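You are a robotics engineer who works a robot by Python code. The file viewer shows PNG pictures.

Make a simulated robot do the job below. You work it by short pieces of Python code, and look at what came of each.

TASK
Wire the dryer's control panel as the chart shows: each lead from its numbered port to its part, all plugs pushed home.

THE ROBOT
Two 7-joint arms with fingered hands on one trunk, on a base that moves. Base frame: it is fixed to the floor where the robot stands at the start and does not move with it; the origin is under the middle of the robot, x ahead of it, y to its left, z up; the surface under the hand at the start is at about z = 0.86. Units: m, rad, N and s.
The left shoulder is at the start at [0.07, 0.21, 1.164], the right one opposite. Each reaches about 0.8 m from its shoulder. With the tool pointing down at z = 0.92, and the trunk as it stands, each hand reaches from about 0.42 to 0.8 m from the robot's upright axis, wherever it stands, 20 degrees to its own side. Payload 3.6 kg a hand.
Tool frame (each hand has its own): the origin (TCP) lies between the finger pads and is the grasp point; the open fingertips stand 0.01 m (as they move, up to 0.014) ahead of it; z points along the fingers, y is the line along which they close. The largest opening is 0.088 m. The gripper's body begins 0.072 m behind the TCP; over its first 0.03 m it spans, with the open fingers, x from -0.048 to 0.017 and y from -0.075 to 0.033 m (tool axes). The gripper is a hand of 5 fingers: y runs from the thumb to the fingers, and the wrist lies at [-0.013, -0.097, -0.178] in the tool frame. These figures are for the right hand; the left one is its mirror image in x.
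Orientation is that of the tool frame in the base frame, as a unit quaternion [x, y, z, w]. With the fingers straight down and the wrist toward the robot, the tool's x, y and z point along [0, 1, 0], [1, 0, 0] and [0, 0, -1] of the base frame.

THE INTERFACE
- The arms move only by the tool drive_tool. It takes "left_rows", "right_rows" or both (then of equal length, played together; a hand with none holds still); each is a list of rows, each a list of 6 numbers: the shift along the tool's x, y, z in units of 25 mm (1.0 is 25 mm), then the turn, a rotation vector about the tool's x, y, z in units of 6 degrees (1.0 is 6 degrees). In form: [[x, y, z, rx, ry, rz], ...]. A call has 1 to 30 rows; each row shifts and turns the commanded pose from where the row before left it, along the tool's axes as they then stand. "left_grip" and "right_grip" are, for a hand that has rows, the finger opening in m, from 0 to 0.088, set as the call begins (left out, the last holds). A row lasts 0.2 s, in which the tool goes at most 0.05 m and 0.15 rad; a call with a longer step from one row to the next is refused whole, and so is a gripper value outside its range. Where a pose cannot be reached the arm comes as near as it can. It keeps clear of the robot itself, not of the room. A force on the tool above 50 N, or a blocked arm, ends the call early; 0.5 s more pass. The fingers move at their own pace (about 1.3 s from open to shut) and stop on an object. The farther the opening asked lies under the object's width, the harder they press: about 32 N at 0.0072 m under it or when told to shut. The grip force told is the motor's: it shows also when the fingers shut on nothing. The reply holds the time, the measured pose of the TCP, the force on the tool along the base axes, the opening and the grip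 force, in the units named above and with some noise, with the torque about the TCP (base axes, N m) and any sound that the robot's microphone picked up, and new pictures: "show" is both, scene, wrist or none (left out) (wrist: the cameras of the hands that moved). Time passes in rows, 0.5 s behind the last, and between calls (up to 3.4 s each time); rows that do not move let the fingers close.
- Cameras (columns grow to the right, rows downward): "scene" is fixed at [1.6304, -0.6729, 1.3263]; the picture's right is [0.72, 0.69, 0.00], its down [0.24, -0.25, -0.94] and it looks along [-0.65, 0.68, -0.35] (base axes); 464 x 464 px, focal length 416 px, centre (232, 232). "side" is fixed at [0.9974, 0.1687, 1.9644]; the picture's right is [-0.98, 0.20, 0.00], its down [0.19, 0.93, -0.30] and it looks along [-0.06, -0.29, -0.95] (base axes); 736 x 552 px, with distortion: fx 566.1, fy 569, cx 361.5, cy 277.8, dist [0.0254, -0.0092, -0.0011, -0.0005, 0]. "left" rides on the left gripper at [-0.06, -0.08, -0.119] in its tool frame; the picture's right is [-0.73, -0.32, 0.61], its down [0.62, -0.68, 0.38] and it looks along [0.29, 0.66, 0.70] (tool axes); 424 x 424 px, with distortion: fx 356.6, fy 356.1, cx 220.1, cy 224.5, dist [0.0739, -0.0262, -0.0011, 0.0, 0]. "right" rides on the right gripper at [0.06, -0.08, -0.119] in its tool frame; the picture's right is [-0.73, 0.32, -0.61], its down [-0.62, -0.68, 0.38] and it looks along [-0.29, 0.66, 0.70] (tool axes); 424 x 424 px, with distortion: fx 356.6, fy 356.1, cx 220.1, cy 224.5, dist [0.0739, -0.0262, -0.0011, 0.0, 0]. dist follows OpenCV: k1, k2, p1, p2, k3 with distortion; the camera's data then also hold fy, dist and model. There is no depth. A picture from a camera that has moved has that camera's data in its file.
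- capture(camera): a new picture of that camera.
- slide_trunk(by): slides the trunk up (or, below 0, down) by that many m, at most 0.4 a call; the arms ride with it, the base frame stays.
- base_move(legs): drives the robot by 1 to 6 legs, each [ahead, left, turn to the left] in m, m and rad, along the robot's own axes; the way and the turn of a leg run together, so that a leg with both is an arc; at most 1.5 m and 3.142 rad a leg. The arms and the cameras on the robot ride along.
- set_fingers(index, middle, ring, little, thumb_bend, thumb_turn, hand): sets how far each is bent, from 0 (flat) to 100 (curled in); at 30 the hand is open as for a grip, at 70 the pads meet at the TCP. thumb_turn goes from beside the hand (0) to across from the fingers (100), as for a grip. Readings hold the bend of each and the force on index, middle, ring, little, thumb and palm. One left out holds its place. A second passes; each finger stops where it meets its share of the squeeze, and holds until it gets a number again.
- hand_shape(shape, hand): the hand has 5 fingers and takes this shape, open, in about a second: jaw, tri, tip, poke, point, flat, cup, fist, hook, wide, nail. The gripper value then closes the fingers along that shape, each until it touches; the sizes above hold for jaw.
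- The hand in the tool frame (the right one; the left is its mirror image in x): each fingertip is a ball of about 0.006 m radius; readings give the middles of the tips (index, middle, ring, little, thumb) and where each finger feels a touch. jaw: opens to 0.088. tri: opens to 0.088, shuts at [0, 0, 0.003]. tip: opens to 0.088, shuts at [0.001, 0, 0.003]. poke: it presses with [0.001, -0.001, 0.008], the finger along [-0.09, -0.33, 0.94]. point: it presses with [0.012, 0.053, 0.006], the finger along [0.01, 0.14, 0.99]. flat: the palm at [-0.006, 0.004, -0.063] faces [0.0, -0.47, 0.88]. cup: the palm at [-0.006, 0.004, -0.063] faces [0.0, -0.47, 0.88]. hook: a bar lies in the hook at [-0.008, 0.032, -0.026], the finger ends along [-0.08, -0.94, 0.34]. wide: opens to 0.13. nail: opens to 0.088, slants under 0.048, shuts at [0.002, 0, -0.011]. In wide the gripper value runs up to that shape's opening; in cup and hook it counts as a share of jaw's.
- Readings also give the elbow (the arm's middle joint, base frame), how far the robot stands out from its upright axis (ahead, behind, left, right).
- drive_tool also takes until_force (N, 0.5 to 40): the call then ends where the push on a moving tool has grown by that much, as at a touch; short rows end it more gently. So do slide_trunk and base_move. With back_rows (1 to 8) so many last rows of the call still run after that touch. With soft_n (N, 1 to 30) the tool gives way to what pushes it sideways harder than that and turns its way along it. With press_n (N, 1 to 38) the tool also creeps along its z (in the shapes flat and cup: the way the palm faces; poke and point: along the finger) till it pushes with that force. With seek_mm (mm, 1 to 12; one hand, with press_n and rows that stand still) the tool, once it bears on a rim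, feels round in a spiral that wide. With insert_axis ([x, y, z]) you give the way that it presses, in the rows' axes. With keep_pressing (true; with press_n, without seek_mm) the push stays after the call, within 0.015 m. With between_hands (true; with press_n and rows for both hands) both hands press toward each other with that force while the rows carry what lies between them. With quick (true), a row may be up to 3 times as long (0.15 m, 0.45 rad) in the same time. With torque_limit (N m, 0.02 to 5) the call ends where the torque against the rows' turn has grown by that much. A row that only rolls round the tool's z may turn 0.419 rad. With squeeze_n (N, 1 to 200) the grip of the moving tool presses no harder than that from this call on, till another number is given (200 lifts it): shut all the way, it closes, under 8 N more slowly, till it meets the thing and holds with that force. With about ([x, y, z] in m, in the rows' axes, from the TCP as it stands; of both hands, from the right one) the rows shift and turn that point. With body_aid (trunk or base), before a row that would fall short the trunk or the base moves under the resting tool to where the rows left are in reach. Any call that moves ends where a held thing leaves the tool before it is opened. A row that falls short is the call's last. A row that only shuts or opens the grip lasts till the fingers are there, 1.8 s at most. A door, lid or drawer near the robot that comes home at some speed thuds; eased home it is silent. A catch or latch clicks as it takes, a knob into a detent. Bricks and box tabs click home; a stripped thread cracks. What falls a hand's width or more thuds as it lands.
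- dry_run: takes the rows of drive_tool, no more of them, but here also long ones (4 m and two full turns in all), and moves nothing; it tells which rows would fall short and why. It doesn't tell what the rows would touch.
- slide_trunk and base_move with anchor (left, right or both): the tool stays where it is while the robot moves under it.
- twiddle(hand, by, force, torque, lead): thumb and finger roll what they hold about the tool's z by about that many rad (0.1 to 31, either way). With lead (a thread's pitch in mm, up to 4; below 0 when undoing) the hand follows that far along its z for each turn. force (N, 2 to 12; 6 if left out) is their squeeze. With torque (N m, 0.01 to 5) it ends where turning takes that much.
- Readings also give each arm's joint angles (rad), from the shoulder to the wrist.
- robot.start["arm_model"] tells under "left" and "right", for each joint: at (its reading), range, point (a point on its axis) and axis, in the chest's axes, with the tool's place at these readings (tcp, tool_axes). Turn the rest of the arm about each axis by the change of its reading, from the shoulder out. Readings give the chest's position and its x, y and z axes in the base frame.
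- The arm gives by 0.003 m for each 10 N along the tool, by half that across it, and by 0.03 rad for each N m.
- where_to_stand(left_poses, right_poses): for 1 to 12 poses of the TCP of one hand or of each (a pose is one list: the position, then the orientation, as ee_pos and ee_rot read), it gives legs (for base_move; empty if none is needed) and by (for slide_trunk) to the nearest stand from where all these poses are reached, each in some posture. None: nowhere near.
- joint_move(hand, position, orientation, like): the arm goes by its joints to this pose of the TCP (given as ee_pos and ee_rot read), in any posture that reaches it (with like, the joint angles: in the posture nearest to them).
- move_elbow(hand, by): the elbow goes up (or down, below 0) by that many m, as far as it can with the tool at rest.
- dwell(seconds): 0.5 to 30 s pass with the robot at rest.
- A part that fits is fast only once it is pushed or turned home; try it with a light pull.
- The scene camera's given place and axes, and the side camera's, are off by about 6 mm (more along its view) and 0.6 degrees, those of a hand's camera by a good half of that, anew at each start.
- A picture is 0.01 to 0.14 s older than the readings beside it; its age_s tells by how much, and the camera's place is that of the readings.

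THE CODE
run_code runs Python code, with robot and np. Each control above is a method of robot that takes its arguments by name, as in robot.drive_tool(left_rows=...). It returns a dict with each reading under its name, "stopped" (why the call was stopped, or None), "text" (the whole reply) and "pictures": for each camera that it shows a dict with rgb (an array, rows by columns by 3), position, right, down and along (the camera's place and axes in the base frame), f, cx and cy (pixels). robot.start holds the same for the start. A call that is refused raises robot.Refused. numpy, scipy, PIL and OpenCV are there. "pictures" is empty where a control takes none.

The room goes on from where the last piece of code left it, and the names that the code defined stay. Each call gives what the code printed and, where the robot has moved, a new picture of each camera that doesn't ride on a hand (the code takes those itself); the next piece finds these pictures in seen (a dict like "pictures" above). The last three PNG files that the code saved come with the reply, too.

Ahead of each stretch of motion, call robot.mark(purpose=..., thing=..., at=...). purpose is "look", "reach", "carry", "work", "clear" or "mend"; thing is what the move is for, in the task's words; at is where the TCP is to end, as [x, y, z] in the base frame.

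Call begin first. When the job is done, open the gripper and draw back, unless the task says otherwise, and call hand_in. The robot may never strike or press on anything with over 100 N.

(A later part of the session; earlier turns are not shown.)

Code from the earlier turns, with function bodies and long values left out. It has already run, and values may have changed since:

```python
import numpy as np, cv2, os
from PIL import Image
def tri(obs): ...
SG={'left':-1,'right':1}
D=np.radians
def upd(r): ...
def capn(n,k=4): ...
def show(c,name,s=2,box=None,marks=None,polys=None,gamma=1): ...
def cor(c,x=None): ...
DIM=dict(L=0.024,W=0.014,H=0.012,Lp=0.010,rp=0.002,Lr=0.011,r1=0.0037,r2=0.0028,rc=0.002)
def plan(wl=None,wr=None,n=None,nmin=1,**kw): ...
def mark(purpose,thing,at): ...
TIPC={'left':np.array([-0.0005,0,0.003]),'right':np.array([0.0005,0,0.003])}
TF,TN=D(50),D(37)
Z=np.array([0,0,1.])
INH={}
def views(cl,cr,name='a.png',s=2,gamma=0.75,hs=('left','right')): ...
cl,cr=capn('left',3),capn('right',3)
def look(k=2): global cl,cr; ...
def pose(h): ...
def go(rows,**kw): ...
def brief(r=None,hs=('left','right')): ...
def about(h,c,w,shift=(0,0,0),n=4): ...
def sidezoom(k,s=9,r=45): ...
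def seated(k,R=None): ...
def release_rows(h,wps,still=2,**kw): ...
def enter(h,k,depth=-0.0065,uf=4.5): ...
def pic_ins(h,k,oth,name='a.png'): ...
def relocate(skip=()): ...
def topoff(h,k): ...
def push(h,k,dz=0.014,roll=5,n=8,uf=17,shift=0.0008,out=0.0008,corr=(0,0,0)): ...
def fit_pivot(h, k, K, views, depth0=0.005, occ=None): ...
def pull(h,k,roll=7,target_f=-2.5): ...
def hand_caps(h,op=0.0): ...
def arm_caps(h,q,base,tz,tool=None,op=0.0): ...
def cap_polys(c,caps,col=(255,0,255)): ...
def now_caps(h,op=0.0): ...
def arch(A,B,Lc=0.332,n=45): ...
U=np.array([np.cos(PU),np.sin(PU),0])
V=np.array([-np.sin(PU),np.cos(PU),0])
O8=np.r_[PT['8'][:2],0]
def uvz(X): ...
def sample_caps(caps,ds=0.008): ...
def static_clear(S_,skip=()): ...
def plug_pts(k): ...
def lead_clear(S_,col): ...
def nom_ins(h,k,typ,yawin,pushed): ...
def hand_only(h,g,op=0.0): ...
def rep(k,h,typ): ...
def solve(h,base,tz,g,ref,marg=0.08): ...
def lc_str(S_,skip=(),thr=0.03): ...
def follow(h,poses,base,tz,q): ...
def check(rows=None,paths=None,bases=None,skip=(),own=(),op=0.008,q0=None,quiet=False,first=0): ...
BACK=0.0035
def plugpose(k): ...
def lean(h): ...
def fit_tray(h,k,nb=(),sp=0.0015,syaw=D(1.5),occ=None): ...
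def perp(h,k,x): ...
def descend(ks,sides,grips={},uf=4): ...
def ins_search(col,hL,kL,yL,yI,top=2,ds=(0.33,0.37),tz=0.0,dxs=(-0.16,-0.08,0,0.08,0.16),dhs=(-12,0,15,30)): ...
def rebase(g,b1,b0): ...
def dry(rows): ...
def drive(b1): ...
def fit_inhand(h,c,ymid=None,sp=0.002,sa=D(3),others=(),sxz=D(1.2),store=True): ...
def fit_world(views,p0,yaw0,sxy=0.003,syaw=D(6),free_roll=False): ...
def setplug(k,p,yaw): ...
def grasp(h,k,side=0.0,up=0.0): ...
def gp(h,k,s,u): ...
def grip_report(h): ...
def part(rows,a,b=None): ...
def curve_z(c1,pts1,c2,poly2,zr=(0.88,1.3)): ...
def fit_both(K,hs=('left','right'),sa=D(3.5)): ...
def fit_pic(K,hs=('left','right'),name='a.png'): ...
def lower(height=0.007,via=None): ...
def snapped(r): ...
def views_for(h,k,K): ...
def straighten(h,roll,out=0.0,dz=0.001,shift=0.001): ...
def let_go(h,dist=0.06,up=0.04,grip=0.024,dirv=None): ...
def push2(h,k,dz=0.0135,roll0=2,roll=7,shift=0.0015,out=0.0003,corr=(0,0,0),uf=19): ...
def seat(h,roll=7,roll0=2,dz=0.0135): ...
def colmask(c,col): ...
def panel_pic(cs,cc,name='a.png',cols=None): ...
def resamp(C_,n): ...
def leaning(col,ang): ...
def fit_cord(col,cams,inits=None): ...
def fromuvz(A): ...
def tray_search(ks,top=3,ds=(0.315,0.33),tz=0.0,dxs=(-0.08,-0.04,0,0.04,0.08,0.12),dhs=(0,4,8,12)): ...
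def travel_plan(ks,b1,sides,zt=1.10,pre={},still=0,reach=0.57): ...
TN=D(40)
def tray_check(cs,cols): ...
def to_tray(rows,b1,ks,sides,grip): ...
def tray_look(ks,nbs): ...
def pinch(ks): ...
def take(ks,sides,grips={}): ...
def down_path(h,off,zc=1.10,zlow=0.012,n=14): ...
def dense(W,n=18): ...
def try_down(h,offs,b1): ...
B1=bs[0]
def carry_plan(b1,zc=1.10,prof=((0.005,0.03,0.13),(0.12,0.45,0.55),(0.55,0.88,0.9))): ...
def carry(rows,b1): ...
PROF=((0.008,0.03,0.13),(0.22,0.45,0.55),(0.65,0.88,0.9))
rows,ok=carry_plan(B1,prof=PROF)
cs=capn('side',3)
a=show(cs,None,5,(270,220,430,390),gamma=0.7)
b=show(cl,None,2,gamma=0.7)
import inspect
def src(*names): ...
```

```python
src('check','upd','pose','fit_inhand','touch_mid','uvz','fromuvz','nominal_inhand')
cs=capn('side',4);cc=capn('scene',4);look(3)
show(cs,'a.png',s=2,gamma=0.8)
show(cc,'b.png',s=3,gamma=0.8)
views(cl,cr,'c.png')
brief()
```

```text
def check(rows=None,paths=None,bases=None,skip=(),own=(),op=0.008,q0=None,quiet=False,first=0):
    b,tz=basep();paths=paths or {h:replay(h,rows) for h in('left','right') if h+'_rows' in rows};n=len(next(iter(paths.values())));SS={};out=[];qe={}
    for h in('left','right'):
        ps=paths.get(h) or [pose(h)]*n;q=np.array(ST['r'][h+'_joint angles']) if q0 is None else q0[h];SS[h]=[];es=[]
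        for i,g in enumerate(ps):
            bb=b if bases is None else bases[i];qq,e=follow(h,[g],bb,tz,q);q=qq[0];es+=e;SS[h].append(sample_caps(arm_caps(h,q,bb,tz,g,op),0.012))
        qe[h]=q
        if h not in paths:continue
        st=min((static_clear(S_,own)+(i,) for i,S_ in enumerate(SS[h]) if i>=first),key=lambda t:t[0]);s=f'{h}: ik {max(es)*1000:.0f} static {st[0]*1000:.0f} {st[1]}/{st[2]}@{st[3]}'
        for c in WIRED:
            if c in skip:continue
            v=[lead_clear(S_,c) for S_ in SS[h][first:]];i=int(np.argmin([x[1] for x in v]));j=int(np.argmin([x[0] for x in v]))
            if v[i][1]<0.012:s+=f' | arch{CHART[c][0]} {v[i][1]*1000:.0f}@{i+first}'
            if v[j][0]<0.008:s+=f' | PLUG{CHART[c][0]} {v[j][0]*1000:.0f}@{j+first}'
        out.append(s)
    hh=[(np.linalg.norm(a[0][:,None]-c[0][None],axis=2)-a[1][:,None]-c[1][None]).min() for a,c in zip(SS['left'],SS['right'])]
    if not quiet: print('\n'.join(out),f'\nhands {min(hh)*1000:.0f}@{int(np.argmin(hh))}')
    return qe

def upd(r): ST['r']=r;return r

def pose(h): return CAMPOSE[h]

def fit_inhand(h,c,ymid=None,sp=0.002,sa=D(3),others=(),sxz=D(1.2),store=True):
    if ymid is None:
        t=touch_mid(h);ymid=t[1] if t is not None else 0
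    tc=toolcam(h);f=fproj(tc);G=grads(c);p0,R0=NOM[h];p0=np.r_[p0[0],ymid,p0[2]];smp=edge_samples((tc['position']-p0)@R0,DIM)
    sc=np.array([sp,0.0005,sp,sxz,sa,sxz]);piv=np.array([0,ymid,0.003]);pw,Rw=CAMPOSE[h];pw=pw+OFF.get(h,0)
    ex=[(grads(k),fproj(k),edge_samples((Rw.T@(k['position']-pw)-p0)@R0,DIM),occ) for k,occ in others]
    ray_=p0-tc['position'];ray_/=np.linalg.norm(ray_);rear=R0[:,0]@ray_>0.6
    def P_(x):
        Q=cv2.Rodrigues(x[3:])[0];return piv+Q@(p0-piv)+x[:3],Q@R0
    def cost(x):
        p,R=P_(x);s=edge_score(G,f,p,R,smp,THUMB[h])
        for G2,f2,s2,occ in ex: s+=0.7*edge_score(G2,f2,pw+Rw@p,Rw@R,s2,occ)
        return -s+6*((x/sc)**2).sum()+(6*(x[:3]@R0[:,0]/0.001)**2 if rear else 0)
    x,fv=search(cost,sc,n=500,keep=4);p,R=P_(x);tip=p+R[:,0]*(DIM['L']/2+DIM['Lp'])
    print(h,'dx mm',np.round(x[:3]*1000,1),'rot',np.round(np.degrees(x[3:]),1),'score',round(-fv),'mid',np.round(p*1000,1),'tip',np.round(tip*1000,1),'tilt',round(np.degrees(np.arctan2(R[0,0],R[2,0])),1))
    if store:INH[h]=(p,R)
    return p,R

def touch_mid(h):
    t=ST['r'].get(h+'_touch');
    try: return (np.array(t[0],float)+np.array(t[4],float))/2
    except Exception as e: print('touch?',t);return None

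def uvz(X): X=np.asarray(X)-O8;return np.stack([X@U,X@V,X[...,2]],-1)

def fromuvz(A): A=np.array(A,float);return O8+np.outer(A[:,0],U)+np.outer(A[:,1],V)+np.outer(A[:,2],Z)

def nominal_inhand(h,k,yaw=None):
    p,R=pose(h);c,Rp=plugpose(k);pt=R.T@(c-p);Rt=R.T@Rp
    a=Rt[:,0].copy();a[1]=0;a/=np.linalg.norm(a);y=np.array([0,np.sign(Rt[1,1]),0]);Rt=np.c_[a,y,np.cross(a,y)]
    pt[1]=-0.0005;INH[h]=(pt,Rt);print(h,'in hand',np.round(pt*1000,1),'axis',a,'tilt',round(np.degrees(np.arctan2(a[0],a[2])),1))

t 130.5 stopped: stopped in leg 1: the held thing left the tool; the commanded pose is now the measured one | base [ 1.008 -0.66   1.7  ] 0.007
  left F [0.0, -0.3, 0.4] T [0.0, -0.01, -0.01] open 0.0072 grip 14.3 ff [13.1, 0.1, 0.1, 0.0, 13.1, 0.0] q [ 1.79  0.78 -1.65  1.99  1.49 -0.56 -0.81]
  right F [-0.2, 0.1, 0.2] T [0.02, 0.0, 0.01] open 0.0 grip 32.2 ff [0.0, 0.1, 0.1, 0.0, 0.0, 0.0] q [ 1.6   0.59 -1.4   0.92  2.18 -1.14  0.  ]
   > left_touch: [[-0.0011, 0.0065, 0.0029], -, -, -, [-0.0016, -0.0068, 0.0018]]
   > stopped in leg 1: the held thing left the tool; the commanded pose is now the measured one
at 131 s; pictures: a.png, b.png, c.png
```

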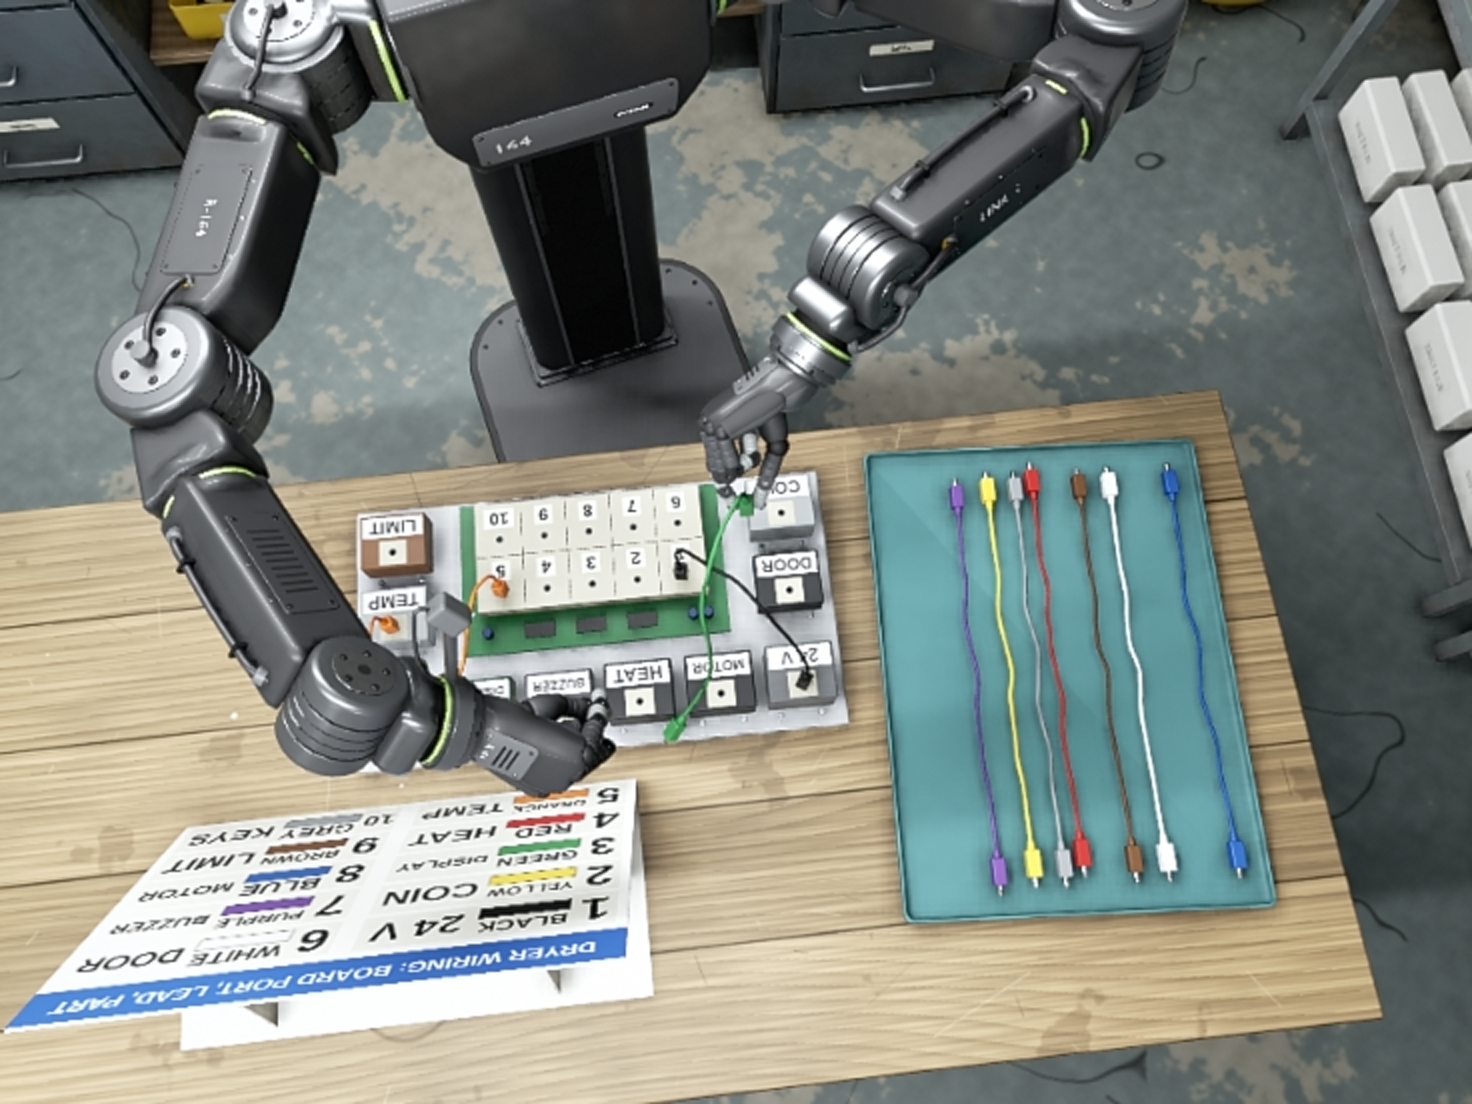

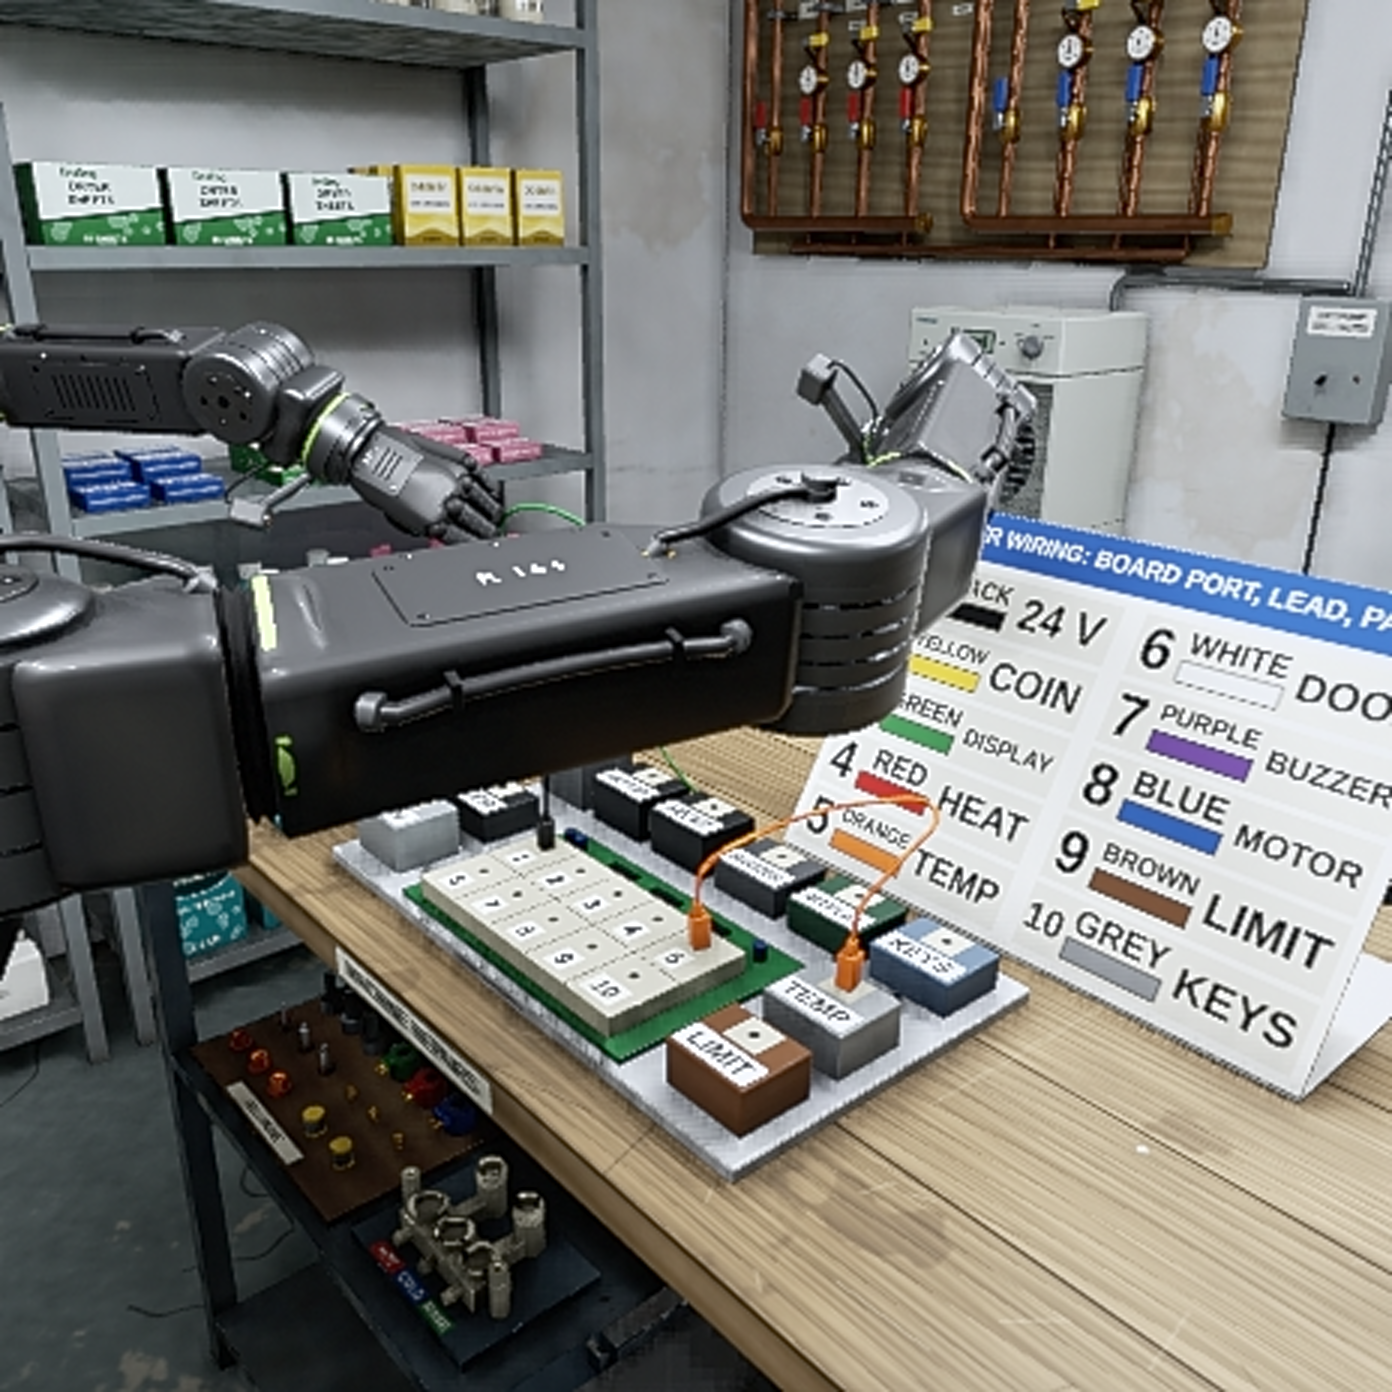

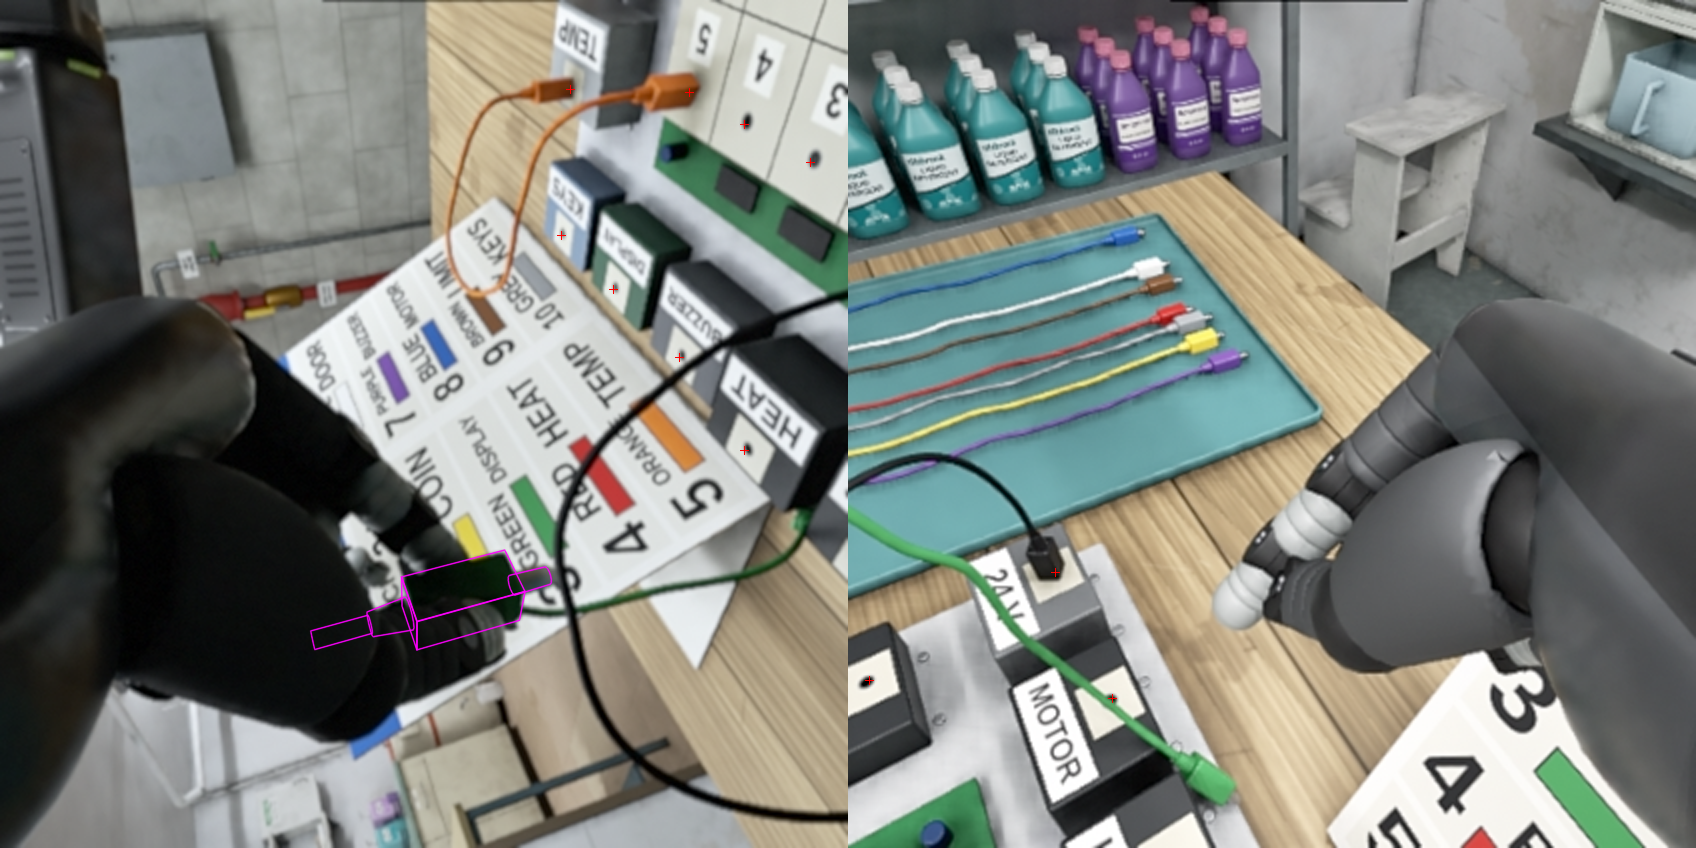

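```python
print(SG,TIPC,BACK,TF,TN,DIM)
print({h:np.round(uvz(pose(h)[0]),3) for h in('left','right')})
ks_=cor(cs);kr=cor(cr);kl=cor(cl)
X=tri([(ks_,(675/2,728/2)),(kr,((1210-848)/2,780/2))]);print(X)
X=X[0] if isinstance(X,tuple) else X
print('free plug uvz',np.round(uvz(X),3))
d=U*0.47+V*0.88;d/=np.linalg.norm(d)
p,R=pose('left');print('left pin',R@INH['left'][1][:,0])
Q=cv2.Rodrigues(np.cross(Z,d)*D(25))[0]
for z in(1.27,1.30,1.33):
    g=(fromuvz([[-0.12,0.07,z]])[0],Q@R)
    rows=plan([g],v=0.02);check(rows,op=0);dry(rows)
print(np.round(uvz(O8+g[1]@INH['left'][1][:,0]),2))
```

```text
{'left': -1, 'right': 1} {'left': array([-0.0005,  0.    ,  0.003 ]), 'right': array([0.0005, 0.    , 0.003 ])} 0.0035 0.8726646259971648 0.6981317007977318 {'L': 0.0236, 'W': 0.0112, 'H': 0.0112, 'Lp': 0.0085, 'rp': 0.0022, 'Lr': 0.0085, 'r1': 0.0035, 'r2': 0.0026, 'rc': 0.0019}
{'left': array([-0.147,  0.057,  1.102]), 'right': array([-0.023,  0.211,  1.1  ])}
(array([1.0117, 0.0025, 0.8817]), [array([-0.2,  0.3]), array([-0.8, -0. ])])
free plug uvz [-0.068  0.201  0.882]
left pin [-0.003   0.03   -0.9995]
left: ik 0 static 191 COIN/thumb@0 
hands 166@7
dry 10 rows: every row is in reach
left: ik 0 static 190 COIN/thumb@0 
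hands 171@1
dry 12 rows: every row is in reach
left: ik 0 static 190 COIN/thumb@0 
hands 172@1
dry 14 rows: every row is in reach
[-0.21 -0.35 -0.92]
at 131 s; pictures: scene, side
```

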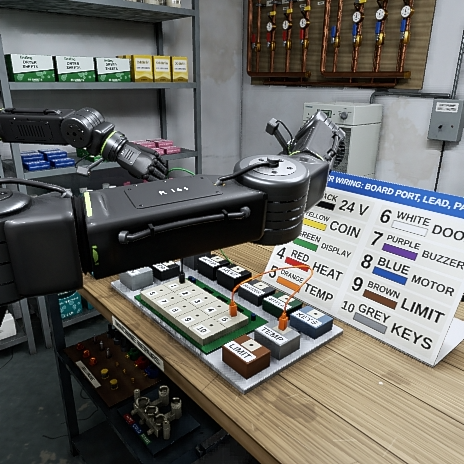

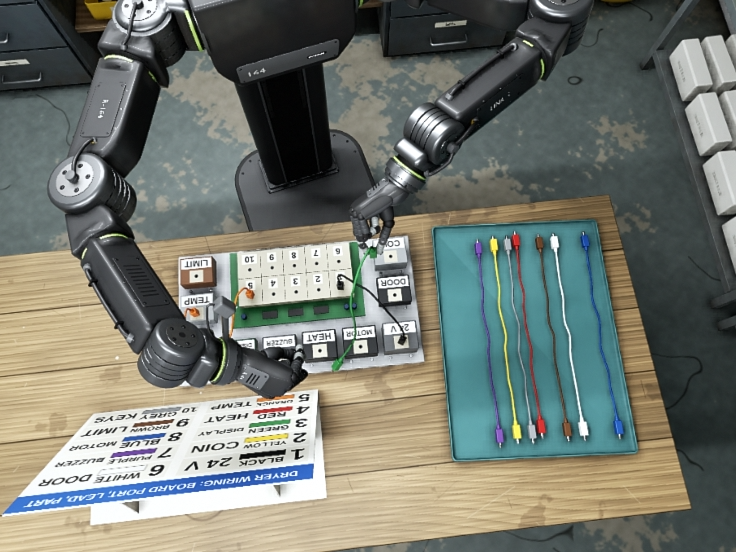

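```python
Qh=cv2.Rodrigues(np.cross(Z,d)*D(12))[0]
W=[(fromuvz([[-0.125,0.082,1.17]])[0],Qh@R),(fromuvz([[-0.12,0.07,1.31]])[0],Q@R)]
pr,Rr=pose('right')
rows=plan(W,[(pr+lean('right')*0.015-Z*0.01,Rr)],v=0.018);check(rows,op=0);print(len(rows['left_rows']))
mark('mend','green lead',W[-1][0])
r=go(rows,squeeze_n=15,right_grip=0.03);brief()
cs=capn('side',4);cc=capn('scene',4);look(3)
show(cs,'a.png',s=4,box=(230,150,480,420),gamma=0.8)
views(cl,cr,'c.png')
```

```text
left: ik 0 static 190 COIN/thumb@0
right: ik 0 static 84 chart/palm@13 
hands 161@3
14
t 134.4 stopped: None | base [ 1.006 -0.661  1.701] 0.002
  left F [-0.4, 0.5, -0.1] T [0.01, -0.01, 0.02] open 0.0087 grip 7.0 ff [5.9, 0.1, 0.0, 0.0, 5.9, 0.0] q [ 2.27  0.24 -1.64  1.01  2.31 -1.4  -1.18]
  right F [-0.2, 0.3, 0.0] T [-0.04, -0.02, 0.04] open 0.0301 grip 0.0 ff [0.0, 0.0, 0.0, 0.1, 0.1, 0.1] q [ 1.6   0.57 -1.38  0.84  2.19 -1.18 -0.05]
   > left_touch: [[-0.001, 0.0058, 0.0031], -, -, -, [-0.001, -0.006, 0.0024]]
at 137 s; pictures: scene, side, a.png, c.png
```

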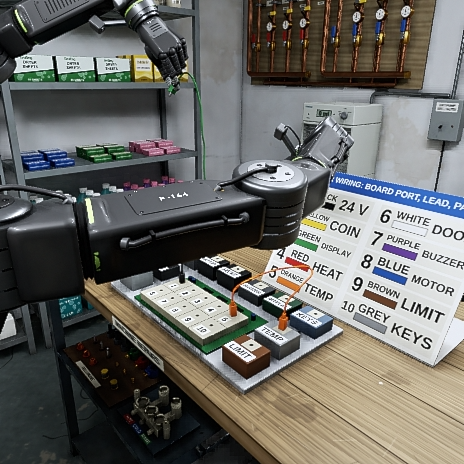

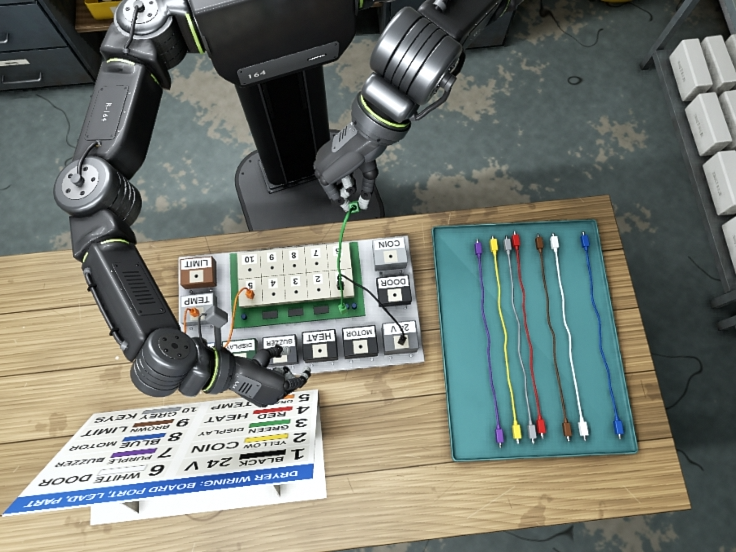

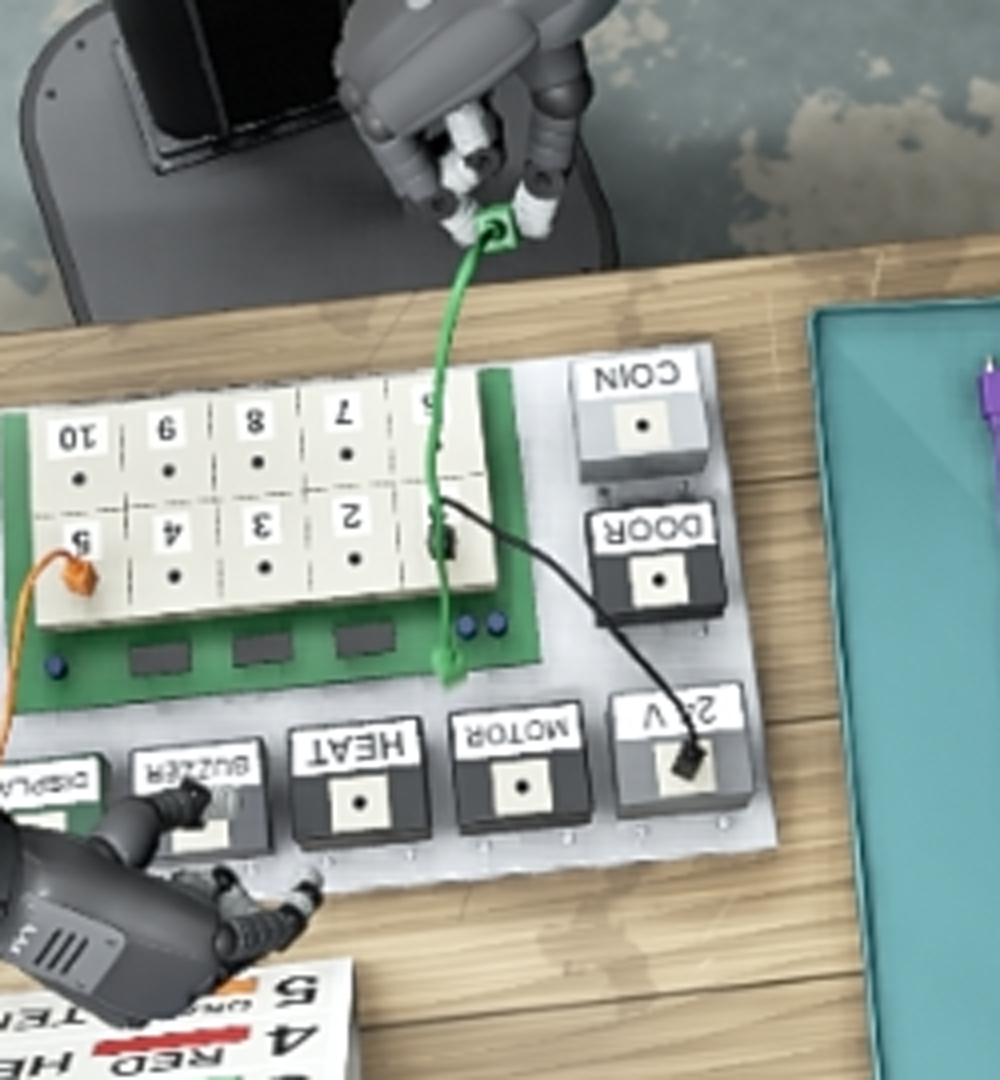

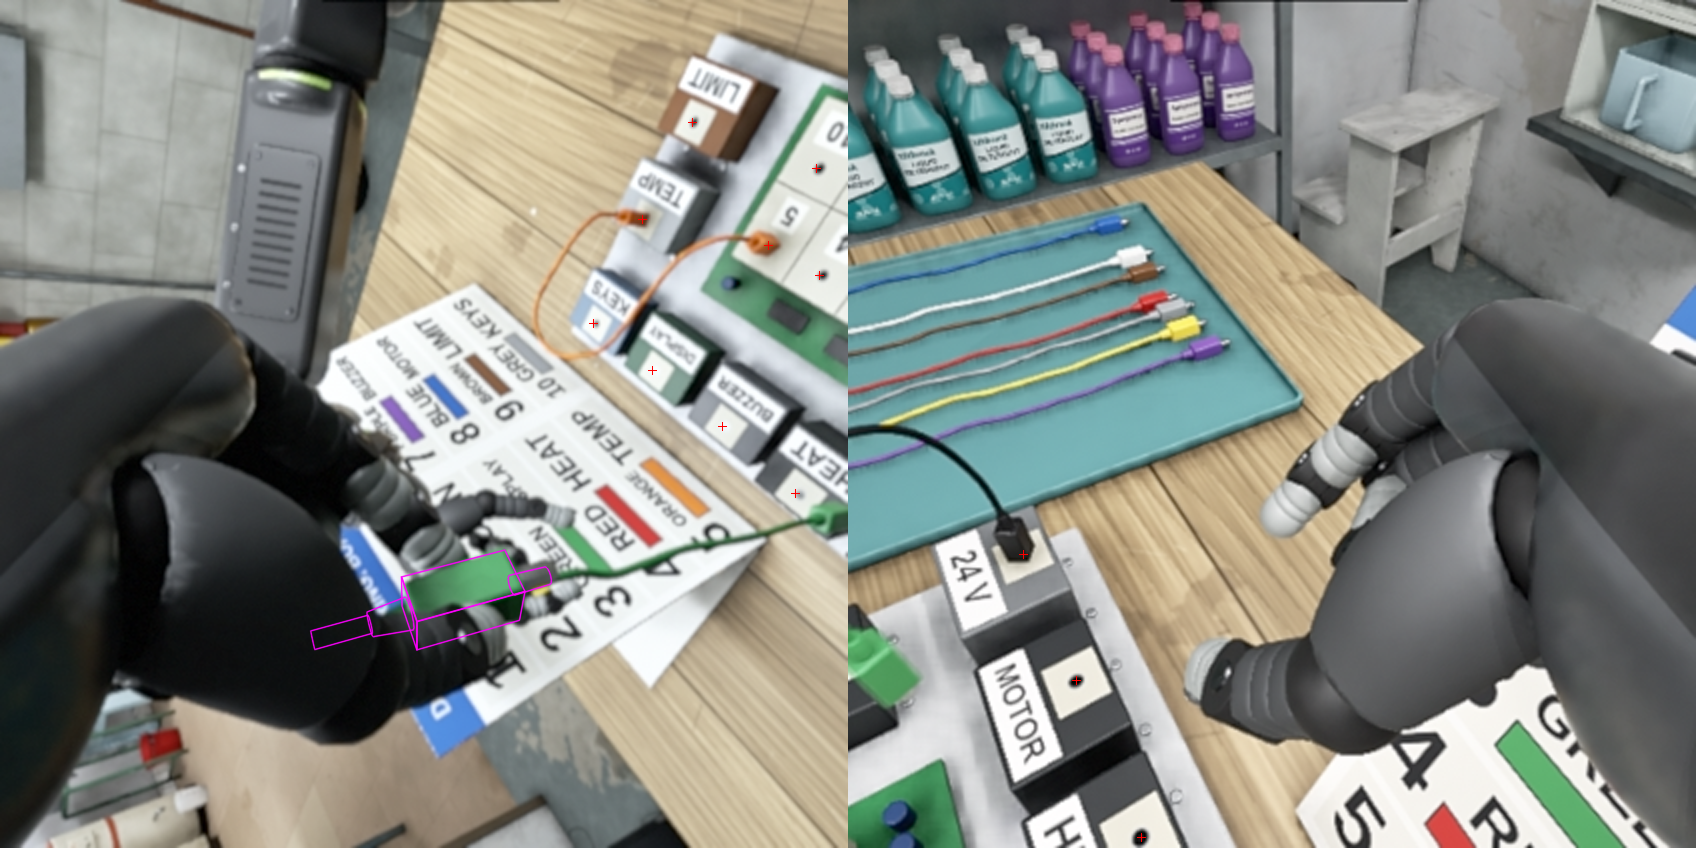

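```python
cs=capn('side',4);look(3)
K=relocate();ks_=cor(cs)
X,res=tri([(ks_,(342.5,316.2)),(K['left'],(415,259)),(K['right'],(16,334))]);print(np.round(uvz(X),4),res)
a=show(cl,None,8,(374,229,424,289),gamma=0.7);b=show(cr,None,6,(0,294,80,374),gamma=0.7);c=show(cs,None,12,(322,296,362,336),gamma=0.7)
Image.fromarray(np.hstack([a,b,c])).save('a.png')
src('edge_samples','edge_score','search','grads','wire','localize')
```

```text
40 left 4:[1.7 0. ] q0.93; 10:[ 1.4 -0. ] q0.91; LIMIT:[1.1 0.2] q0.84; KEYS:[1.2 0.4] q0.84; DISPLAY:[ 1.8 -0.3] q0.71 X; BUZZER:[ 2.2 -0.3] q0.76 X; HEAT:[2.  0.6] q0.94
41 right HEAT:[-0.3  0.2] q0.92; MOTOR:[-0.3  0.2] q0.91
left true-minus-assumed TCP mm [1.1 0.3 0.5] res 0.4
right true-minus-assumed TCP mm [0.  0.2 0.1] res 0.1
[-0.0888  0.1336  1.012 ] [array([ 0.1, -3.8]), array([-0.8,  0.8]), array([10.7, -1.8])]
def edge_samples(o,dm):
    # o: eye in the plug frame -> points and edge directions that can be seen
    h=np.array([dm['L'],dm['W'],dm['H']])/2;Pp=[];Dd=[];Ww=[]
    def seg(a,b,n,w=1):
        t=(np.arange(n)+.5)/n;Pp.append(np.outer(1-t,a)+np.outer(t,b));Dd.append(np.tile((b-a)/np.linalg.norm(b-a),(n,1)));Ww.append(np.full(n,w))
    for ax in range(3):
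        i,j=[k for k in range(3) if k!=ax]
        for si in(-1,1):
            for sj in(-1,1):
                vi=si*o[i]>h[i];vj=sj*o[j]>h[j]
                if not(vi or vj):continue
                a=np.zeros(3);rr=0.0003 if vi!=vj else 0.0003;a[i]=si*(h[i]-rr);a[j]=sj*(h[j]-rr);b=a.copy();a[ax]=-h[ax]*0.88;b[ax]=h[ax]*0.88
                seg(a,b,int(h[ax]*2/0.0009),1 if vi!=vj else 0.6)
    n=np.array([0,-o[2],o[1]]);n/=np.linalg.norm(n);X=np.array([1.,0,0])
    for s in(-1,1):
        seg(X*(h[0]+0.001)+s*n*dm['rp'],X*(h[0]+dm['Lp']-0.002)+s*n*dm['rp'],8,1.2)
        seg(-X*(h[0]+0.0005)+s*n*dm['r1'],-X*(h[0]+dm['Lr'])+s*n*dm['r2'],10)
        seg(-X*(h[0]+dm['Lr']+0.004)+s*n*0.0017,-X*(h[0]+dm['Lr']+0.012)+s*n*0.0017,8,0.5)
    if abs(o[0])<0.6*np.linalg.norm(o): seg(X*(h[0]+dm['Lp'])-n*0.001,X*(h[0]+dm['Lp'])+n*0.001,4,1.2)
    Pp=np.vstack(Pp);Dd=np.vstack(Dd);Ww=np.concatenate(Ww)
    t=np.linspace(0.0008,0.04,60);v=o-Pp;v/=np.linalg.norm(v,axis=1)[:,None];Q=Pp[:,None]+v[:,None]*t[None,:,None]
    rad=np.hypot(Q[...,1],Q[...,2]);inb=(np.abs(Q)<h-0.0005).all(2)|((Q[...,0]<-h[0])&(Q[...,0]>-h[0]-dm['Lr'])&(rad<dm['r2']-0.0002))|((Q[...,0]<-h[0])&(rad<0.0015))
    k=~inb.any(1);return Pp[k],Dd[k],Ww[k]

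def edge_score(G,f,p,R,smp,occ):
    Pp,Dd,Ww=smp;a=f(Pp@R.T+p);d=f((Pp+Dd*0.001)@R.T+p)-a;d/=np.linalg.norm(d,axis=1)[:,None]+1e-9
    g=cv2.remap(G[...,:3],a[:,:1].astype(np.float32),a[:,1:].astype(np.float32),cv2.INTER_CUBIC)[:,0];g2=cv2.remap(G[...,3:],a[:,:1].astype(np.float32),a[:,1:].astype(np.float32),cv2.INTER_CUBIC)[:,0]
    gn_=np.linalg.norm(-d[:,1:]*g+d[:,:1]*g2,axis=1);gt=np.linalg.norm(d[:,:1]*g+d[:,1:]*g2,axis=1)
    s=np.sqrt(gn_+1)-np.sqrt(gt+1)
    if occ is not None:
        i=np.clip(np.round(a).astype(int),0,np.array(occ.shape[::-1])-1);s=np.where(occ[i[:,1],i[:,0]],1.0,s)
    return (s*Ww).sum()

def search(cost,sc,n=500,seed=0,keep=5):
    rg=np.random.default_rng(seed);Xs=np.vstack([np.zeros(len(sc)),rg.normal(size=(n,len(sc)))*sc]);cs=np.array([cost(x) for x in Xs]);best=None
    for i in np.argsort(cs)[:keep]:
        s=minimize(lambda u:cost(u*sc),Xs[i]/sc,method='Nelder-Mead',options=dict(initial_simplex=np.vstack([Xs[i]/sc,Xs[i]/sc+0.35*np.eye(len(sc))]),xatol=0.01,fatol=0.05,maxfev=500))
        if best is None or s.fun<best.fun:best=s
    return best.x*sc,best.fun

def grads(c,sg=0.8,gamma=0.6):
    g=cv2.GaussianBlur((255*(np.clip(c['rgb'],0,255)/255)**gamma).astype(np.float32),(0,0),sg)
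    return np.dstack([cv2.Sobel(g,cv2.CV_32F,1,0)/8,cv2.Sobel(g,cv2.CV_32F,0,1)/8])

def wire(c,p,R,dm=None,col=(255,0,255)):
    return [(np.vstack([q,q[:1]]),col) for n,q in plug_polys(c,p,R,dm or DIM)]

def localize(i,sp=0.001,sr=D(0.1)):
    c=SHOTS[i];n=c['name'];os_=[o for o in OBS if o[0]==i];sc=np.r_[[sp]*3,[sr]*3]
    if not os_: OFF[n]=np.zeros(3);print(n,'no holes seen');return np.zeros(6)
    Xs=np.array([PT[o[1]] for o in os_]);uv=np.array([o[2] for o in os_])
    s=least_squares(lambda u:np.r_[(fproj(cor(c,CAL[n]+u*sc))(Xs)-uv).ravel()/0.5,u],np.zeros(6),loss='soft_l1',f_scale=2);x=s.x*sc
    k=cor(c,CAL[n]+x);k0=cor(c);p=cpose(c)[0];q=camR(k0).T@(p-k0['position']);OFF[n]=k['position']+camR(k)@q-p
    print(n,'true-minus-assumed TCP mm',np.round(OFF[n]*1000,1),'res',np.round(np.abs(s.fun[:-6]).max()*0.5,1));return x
at 138 s; pictures: a.png
```

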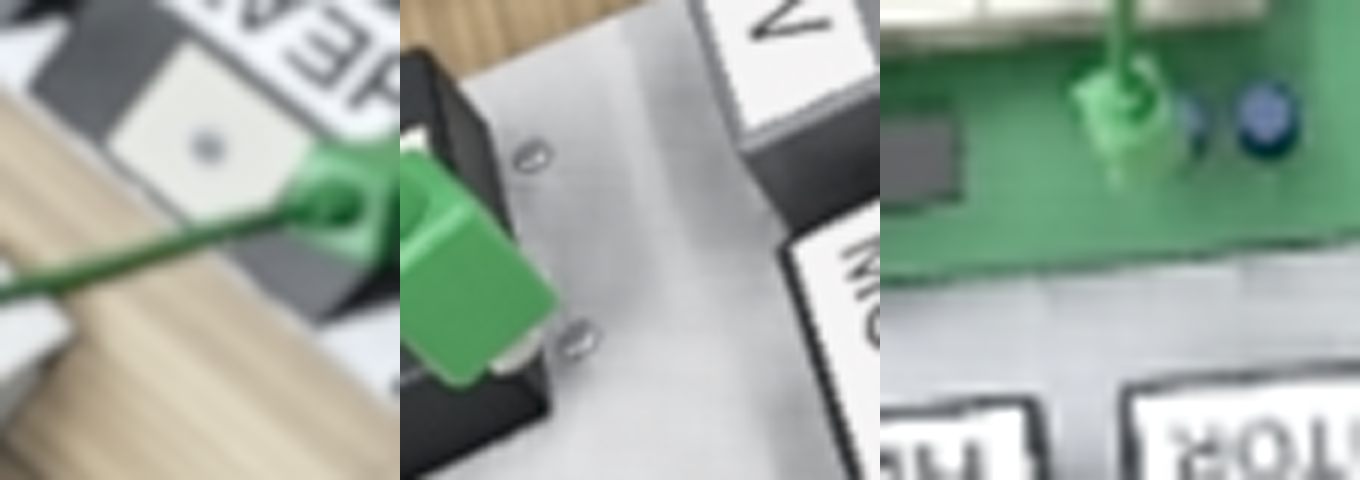

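```python
old=(cl,cr,cs)
cs=capn('side',4);look(3)
ims=[]
for (l_,r_,s_) in (old,(cl,cr,cs)):
    ims.append(np.hstack([show(l_,None,8,(374,229,424,289),gamma=0.7),show(r_,None,6,(0,294,80,374),gamma=0.7),show(s_,None,12,(322,296,362,336),gamma=0.7)]))
Image.fromarray(np.vstack(ims)).save('a.png')
```

```text
at 138 s; pictures: a.png
```

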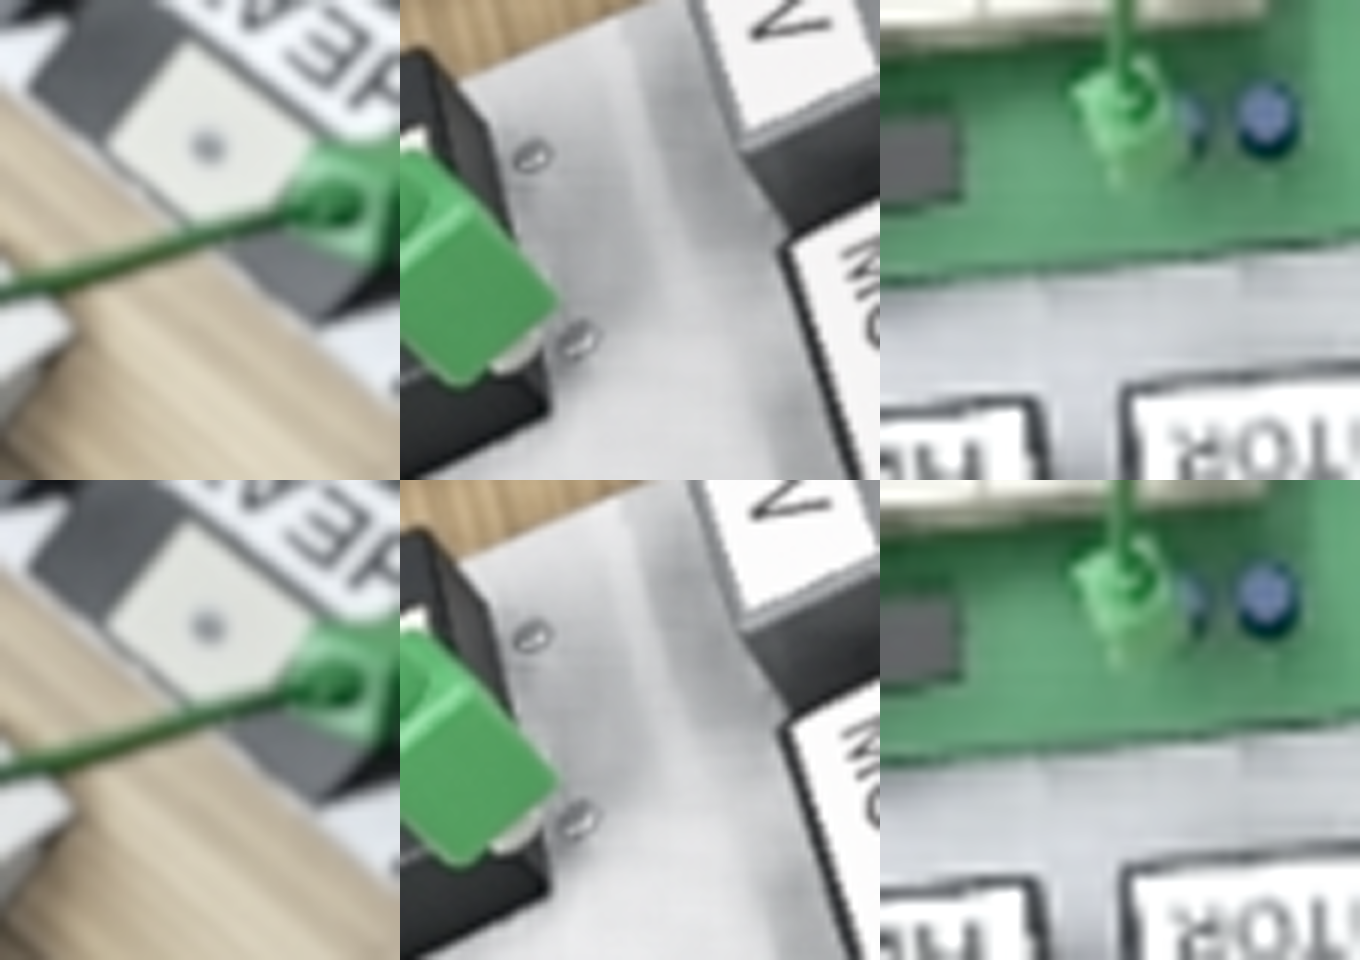

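```python
ims=[]
for dt in(3.0,0.5,0.7):
    r=upd(robot.dwell(seconds=dt));s_=capn('side',2);look(2);print(r['clock'])
    ims.append(np.hstack([show(cl,None,6,(374,229,424,289),gamma=0.7),show(cr,None,4,(0,284,80,374),gamma=0.7),show(s_,None,9,(322,296,362,336),gamma=0.7)]))
Image.fromarray(np.vstack(ims)).save('a.png')
```

```text
141.2
141.7
142.4
at 142 s; pictures: scene, side, a.png
```

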